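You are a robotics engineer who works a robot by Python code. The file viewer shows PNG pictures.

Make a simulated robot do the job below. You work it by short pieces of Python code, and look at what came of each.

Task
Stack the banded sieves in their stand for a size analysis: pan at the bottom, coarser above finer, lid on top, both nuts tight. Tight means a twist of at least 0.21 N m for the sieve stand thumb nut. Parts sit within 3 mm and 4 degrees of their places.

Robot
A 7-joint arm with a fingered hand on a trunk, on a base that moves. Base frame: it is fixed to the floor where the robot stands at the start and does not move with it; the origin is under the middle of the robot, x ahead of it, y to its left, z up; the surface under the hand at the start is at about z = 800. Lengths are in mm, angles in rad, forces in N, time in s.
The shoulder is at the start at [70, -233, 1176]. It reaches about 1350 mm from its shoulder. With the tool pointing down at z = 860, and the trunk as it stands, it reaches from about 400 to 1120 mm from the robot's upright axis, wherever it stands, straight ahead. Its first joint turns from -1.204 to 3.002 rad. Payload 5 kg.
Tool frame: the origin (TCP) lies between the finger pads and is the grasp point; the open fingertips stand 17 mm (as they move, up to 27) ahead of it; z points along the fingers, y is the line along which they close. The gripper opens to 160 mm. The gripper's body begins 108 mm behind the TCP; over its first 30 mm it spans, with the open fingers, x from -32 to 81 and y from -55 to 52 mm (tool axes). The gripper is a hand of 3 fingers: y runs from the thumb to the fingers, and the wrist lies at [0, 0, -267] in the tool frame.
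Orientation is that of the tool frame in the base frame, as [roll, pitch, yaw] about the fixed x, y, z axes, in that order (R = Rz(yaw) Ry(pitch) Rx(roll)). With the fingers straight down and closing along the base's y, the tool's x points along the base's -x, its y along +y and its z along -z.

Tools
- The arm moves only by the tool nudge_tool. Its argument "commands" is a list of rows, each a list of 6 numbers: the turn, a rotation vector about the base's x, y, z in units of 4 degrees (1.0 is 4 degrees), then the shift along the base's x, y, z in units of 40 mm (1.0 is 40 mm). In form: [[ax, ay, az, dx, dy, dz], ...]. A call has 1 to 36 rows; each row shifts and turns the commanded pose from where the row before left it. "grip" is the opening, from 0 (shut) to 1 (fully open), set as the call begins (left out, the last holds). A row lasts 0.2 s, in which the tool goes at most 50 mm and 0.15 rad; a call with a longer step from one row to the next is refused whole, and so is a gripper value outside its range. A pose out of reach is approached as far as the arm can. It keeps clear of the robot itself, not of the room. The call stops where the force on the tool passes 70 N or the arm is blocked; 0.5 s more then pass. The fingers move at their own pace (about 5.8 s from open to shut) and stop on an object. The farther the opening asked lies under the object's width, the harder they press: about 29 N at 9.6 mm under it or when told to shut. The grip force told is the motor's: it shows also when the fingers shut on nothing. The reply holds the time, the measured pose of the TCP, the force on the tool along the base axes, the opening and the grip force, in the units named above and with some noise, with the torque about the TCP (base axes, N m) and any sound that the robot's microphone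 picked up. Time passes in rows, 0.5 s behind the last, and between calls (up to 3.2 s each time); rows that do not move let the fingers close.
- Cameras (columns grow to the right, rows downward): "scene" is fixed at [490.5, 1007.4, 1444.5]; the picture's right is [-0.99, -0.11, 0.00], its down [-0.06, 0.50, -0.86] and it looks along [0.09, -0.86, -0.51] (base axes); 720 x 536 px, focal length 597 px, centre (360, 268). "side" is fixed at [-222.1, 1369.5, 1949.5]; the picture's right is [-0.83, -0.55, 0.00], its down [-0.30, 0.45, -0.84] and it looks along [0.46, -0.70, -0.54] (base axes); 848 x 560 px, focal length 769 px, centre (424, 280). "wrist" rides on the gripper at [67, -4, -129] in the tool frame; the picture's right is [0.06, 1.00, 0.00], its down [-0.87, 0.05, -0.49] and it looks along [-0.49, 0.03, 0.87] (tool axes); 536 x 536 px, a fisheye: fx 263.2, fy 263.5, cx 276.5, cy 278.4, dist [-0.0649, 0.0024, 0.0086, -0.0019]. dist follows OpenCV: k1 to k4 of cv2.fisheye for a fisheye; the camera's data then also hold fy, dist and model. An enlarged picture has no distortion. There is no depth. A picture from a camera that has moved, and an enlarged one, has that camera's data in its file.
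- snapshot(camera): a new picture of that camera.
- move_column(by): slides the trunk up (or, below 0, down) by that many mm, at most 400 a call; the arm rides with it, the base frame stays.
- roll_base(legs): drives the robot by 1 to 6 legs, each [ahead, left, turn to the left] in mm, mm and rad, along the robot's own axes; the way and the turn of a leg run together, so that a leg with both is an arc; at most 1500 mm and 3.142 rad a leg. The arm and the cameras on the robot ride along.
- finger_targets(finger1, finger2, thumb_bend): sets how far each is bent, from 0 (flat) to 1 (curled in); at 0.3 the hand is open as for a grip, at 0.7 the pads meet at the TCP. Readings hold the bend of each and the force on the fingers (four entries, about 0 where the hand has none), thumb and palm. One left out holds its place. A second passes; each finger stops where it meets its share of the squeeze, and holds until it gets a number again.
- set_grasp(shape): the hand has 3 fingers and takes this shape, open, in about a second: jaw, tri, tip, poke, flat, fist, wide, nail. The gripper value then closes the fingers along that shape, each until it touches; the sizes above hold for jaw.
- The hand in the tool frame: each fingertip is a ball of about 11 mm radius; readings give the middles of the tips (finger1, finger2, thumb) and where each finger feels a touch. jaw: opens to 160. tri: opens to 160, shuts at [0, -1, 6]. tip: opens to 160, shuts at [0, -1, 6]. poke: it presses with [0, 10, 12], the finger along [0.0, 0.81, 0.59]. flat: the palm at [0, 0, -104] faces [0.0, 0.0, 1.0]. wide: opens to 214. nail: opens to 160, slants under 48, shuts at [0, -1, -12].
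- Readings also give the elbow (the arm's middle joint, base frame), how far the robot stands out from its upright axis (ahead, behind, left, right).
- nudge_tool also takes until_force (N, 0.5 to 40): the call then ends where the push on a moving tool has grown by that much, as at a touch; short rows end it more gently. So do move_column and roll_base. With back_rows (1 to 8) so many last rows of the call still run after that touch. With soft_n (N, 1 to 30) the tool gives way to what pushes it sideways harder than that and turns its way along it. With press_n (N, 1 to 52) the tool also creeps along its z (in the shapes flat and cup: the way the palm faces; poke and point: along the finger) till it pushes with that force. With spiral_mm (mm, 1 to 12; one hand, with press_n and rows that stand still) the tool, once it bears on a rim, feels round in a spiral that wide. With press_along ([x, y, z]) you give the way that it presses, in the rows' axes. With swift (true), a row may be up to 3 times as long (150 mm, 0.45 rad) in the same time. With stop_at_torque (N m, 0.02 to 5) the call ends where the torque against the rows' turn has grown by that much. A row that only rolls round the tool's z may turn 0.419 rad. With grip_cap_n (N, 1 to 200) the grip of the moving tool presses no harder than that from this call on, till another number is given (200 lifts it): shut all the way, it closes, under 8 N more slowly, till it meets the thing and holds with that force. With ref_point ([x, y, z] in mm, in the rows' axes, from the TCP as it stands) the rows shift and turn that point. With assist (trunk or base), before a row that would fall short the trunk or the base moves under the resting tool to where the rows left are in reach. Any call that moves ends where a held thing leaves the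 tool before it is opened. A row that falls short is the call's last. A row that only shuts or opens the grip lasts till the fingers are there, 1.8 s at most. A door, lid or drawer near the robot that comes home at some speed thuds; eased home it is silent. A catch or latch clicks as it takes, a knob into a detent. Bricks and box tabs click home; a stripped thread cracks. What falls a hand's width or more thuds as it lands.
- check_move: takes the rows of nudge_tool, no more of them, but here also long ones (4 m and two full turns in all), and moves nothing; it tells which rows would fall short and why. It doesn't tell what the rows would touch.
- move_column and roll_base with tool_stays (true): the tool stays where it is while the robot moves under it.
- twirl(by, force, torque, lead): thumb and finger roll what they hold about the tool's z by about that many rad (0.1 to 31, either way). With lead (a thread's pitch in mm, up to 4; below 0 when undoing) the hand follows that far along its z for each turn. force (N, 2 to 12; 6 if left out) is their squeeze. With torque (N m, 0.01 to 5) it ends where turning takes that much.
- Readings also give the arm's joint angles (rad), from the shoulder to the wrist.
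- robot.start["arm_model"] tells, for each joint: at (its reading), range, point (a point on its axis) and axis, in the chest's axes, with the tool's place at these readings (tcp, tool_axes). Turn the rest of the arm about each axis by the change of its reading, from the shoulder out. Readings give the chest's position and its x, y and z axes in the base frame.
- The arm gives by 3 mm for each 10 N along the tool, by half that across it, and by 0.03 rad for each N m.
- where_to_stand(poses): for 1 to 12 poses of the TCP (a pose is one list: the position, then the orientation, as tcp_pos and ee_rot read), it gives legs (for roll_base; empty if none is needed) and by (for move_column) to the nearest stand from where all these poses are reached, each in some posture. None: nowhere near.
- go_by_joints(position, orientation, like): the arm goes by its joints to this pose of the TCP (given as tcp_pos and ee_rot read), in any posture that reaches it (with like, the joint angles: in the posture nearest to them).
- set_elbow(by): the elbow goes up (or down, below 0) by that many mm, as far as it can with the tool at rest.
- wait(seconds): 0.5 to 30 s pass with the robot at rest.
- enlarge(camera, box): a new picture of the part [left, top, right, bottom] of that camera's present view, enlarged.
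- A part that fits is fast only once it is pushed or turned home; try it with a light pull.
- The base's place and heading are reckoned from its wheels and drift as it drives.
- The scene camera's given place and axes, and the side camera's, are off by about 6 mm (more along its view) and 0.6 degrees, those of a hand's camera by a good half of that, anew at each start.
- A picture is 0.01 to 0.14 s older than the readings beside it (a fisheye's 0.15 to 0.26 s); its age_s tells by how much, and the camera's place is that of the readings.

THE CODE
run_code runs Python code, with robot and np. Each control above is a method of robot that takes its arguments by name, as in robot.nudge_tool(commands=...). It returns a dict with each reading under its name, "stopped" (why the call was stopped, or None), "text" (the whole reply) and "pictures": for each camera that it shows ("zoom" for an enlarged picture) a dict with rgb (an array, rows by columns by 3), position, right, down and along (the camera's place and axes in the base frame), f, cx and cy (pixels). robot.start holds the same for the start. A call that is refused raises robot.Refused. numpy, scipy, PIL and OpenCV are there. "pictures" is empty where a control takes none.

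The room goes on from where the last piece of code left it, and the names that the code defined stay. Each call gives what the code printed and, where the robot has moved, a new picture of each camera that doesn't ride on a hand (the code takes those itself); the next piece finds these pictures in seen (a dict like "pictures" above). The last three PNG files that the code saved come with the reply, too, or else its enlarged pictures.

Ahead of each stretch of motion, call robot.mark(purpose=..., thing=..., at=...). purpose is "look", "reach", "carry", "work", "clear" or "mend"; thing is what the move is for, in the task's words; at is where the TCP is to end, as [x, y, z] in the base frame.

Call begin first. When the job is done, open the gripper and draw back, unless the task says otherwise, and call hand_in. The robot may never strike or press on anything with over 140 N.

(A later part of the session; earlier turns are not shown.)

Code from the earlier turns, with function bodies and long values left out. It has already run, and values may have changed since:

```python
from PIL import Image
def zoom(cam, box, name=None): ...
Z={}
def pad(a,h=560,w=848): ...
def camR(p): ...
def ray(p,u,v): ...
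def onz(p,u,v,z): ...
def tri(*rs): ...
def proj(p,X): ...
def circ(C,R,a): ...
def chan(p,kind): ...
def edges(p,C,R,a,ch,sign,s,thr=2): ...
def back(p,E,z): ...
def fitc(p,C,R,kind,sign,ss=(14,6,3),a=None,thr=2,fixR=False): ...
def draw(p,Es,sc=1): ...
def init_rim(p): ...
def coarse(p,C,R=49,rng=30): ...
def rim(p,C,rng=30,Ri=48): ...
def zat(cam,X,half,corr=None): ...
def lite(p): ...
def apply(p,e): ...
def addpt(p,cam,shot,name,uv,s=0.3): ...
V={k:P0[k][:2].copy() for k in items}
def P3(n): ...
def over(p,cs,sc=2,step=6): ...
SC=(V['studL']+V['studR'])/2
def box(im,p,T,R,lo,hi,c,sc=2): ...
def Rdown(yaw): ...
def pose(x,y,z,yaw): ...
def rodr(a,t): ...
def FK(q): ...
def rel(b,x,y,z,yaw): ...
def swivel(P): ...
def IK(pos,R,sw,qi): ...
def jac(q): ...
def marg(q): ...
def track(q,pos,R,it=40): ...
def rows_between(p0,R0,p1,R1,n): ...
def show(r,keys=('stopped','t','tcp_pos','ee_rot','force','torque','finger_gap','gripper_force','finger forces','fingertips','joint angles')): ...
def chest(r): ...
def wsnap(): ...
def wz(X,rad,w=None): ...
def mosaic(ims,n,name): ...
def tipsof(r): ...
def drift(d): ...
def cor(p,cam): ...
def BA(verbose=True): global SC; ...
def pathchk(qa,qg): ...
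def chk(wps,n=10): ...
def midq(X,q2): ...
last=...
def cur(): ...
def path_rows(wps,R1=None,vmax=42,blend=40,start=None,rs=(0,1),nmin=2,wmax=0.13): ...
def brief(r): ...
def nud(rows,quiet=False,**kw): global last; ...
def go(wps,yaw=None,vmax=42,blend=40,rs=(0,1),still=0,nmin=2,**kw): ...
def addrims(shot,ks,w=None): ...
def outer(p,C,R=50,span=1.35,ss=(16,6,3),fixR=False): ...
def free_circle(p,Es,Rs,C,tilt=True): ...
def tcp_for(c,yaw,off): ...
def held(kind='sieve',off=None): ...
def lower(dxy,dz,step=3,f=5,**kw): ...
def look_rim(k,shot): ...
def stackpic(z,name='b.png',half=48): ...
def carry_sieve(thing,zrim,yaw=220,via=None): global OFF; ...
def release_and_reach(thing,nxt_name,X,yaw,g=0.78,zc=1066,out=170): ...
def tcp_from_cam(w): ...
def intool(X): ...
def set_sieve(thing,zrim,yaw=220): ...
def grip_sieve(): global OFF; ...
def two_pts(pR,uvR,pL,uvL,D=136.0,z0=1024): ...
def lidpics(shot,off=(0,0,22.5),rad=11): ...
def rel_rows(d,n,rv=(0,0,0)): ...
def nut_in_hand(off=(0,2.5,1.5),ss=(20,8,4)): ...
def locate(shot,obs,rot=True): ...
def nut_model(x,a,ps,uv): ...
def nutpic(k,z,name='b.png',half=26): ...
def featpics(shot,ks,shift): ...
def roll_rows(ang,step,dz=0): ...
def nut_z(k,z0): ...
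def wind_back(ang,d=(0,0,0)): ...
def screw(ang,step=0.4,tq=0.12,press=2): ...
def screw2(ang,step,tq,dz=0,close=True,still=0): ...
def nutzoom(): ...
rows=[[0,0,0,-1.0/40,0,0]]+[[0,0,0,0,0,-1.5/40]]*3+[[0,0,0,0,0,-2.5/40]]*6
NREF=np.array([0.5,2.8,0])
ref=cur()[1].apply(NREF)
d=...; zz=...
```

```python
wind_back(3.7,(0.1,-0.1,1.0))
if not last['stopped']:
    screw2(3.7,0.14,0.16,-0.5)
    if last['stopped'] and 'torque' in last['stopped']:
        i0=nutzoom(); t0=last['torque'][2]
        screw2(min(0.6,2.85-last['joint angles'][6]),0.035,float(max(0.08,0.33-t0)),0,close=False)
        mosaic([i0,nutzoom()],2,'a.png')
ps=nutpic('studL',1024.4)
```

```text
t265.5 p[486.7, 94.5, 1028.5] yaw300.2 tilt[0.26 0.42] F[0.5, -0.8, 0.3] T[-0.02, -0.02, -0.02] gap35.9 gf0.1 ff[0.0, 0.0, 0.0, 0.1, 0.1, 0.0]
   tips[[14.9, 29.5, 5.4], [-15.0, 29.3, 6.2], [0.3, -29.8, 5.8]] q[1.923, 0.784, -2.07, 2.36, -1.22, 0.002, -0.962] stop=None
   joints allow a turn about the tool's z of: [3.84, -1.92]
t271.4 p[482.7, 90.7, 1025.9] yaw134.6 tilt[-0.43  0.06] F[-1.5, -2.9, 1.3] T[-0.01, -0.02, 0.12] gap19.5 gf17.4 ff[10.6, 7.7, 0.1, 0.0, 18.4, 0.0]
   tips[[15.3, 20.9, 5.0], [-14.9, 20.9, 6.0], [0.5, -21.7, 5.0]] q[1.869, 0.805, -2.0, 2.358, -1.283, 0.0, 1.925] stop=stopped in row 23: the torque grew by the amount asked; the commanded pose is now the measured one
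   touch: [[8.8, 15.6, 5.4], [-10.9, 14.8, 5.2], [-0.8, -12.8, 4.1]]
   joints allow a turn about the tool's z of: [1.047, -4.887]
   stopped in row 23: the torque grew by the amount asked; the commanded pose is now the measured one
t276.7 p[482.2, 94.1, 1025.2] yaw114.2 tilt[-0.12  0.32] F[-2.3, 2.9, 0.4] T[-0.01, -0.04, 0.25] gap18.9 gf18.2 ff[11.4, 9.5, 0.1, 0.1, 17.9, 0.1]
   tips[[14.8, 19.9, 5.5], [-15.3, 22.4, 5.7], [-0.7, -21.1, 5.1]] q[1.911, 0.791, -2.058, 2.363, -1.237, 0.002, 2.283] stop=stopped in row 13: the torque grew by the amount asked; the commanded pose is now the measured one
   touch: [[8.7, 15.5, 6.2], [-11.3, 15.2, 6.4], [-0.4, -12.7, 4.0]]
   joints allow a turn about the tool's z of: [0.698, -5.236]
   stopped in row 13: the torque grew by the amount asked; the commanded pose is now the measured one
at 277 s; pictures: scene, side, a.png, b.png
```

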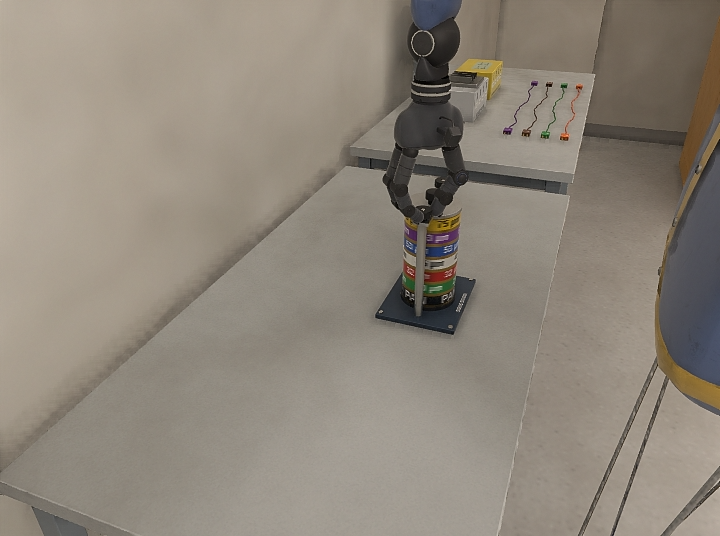

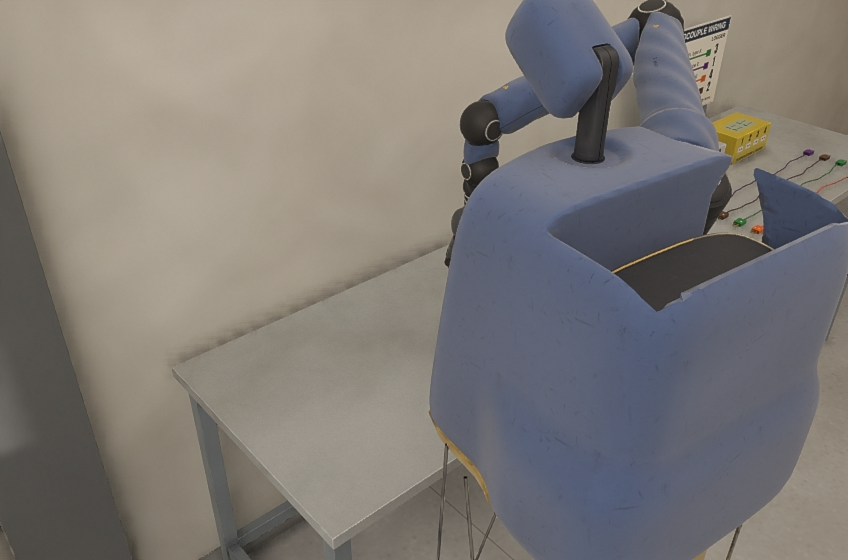

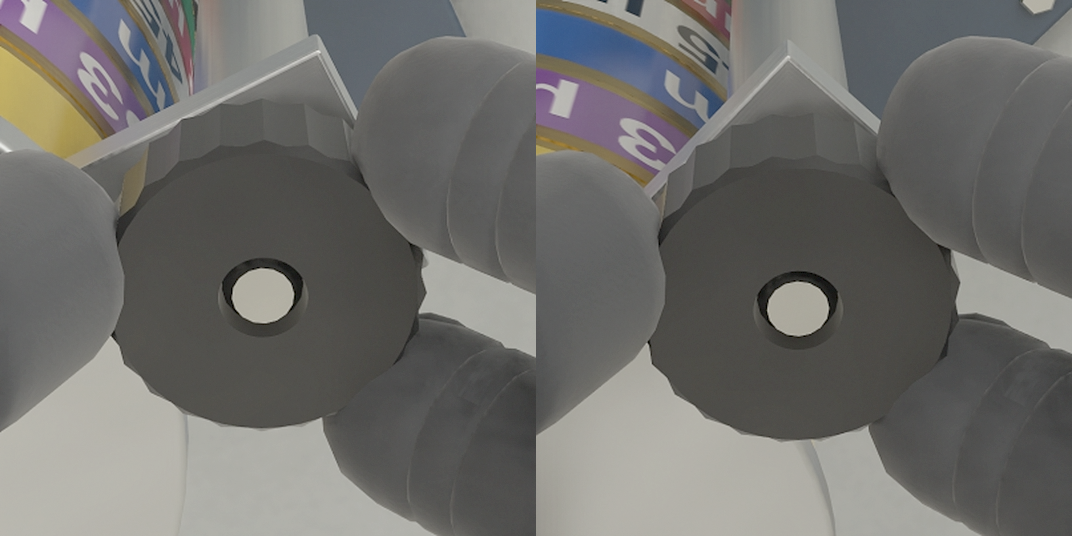

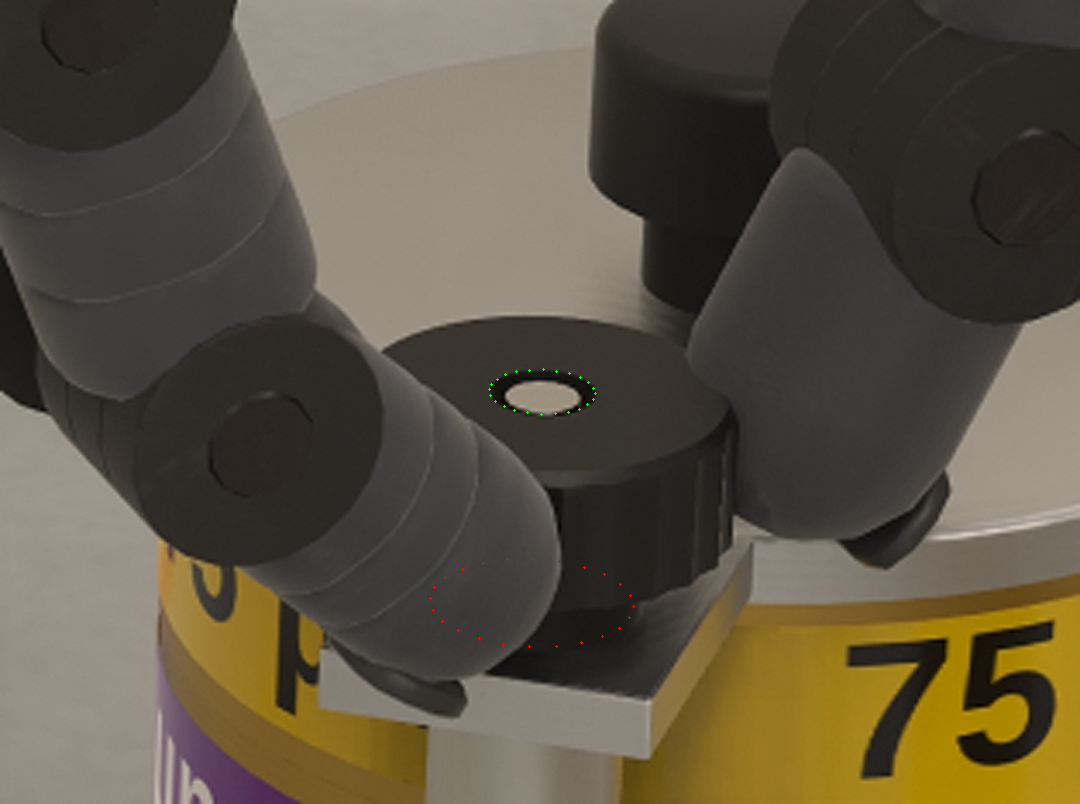

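```python
p0=cur()[0]; T=p0+[35,15,135]
rows=[[0]*6]+path_rows([p0+[0,0,60],T],vmax=30,blend=25)
print(robot.check_move(commands=rows)['text'].split('\n')[0])
robot.mark(purpose='clear',thing='thumb nut',at=T.tolist())
nud(rows,grip=0.4)
ps=cor(zat('scene',[*SC,1010],48,cor),'scene'); Image.fromarray(np.hstack([over(q,[([*SC,1005.4],52),([*V['studL'],1024.4],14.8),([*V['studR'],1024.4],14.8)],1.3,8) for q in (Z['scene','nutRon'],ps)])).save('a.png')
ps=cor(zat('scene',[*SC,920],108,cor),'scene'); Image.fromarray(ps['rgb']).resize((1440,1072)).save('b.png')
ims=[]
for zc in (860,950):
    ps=cor(zat('scene',[*SC,zc],56,cor),'scene'); ims.append(over(ps,[([*SC,843.3+26*i],50.1) for i in range(7)],1.3,5))
Image.fromarray(np.hstack(ims)).save('c.png')
```

```text
every row is in reach
t279.9 p[517.7, 108.2, 1161.0] yaw113.8 tilt[-0.25  0.2 ] F[0.2, -0.2, 0.2] T[0.02, -0.02, 0.02] gap62.8 gf0.1 ff[0.0, 0.0, 0.0, 0.0, 0.0, 0.1]
   tips[[14.6, 42.8, 6.8], [-14.8, 41.4, 6.9], [0.0, -44.3, 4.7]] q[2.145, 0.738, -1.995, 2.325, -1.272, 0.288, 2.316] stop=None
   joints allow a turn about the tool's z of: [0.698, -5.236]
at 280 s; pictures: scene, side, a.png, b.png, c.png
```

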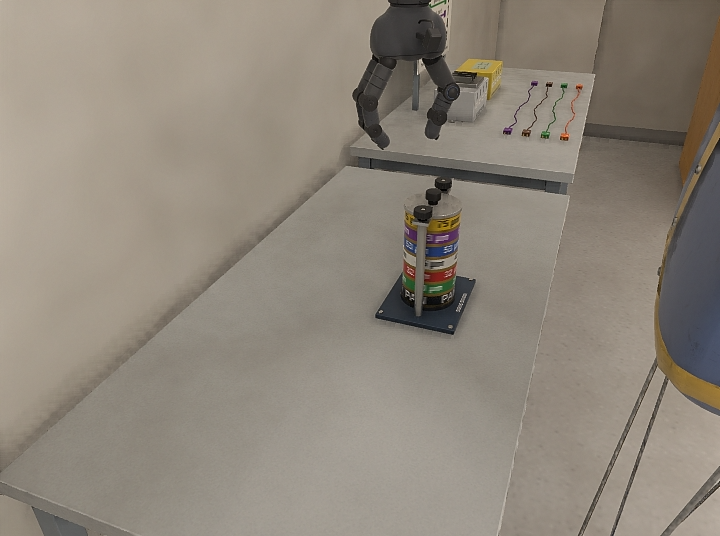

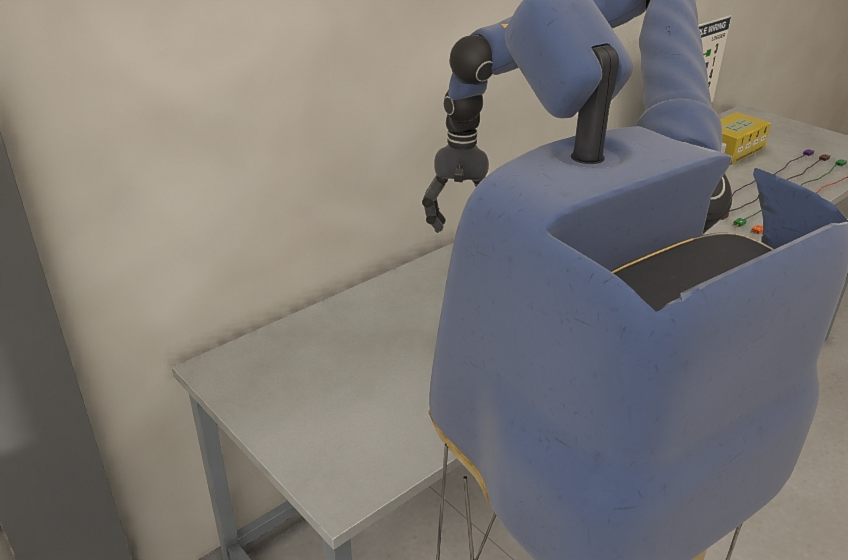

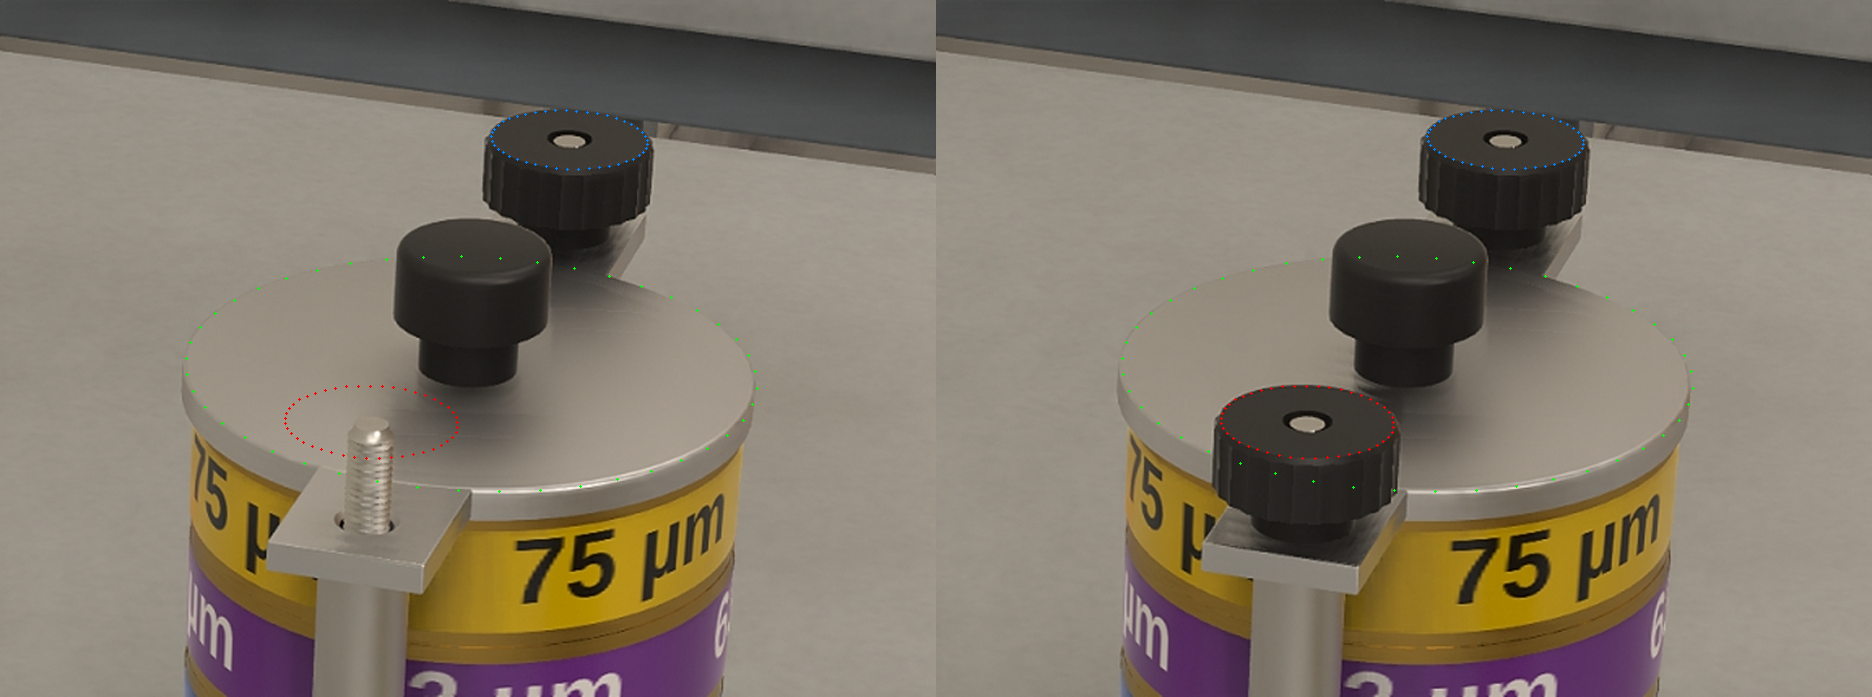

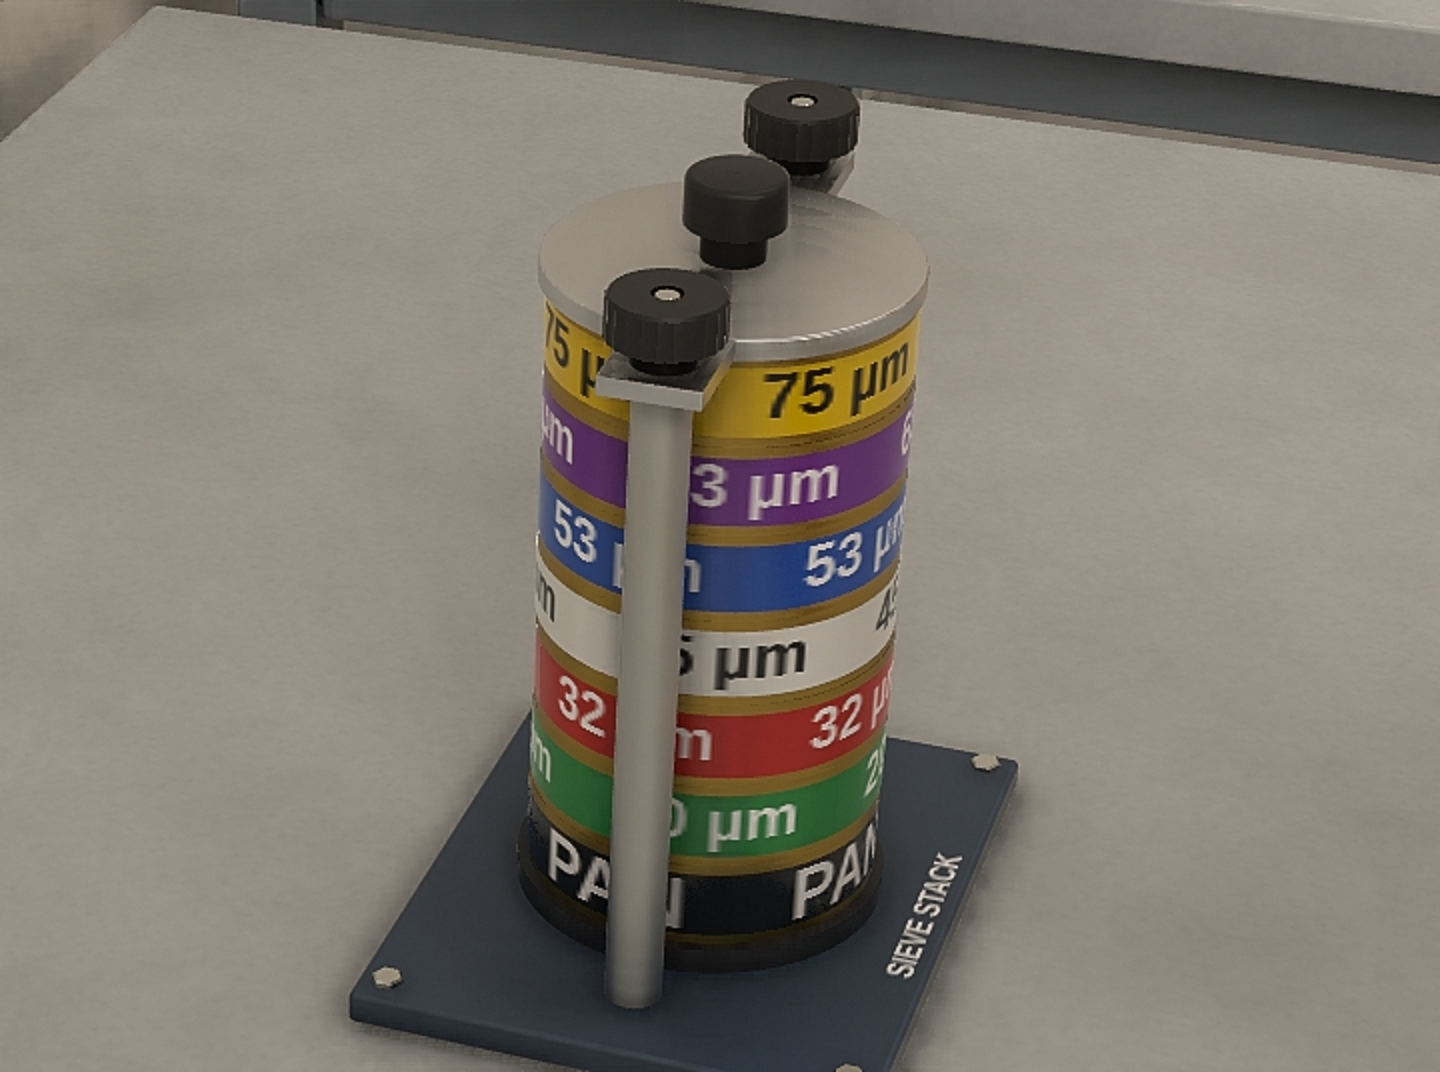

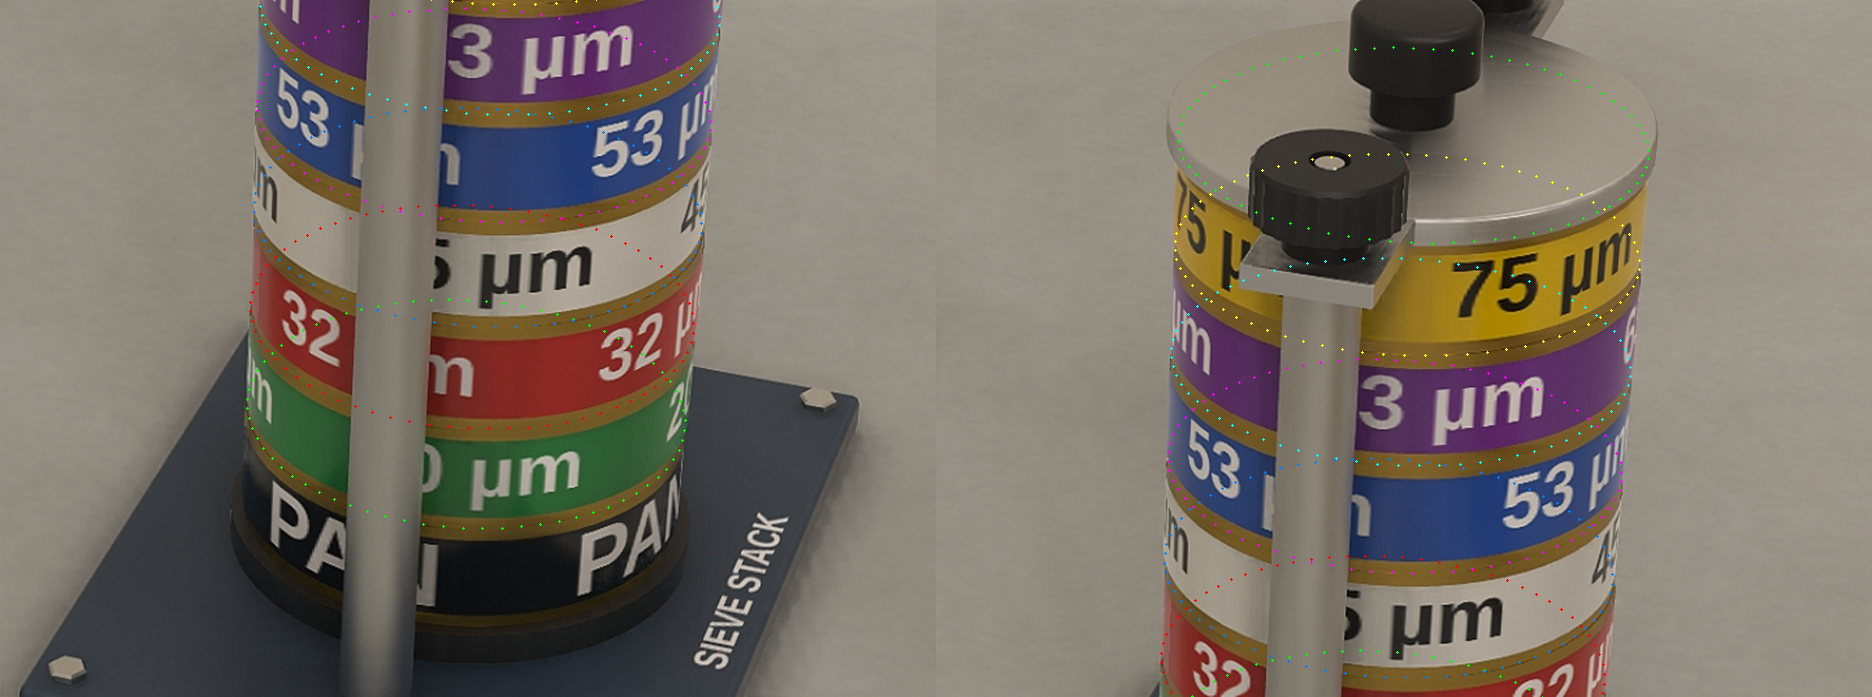

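Request:
hand_in()

```text
Handed in.
```

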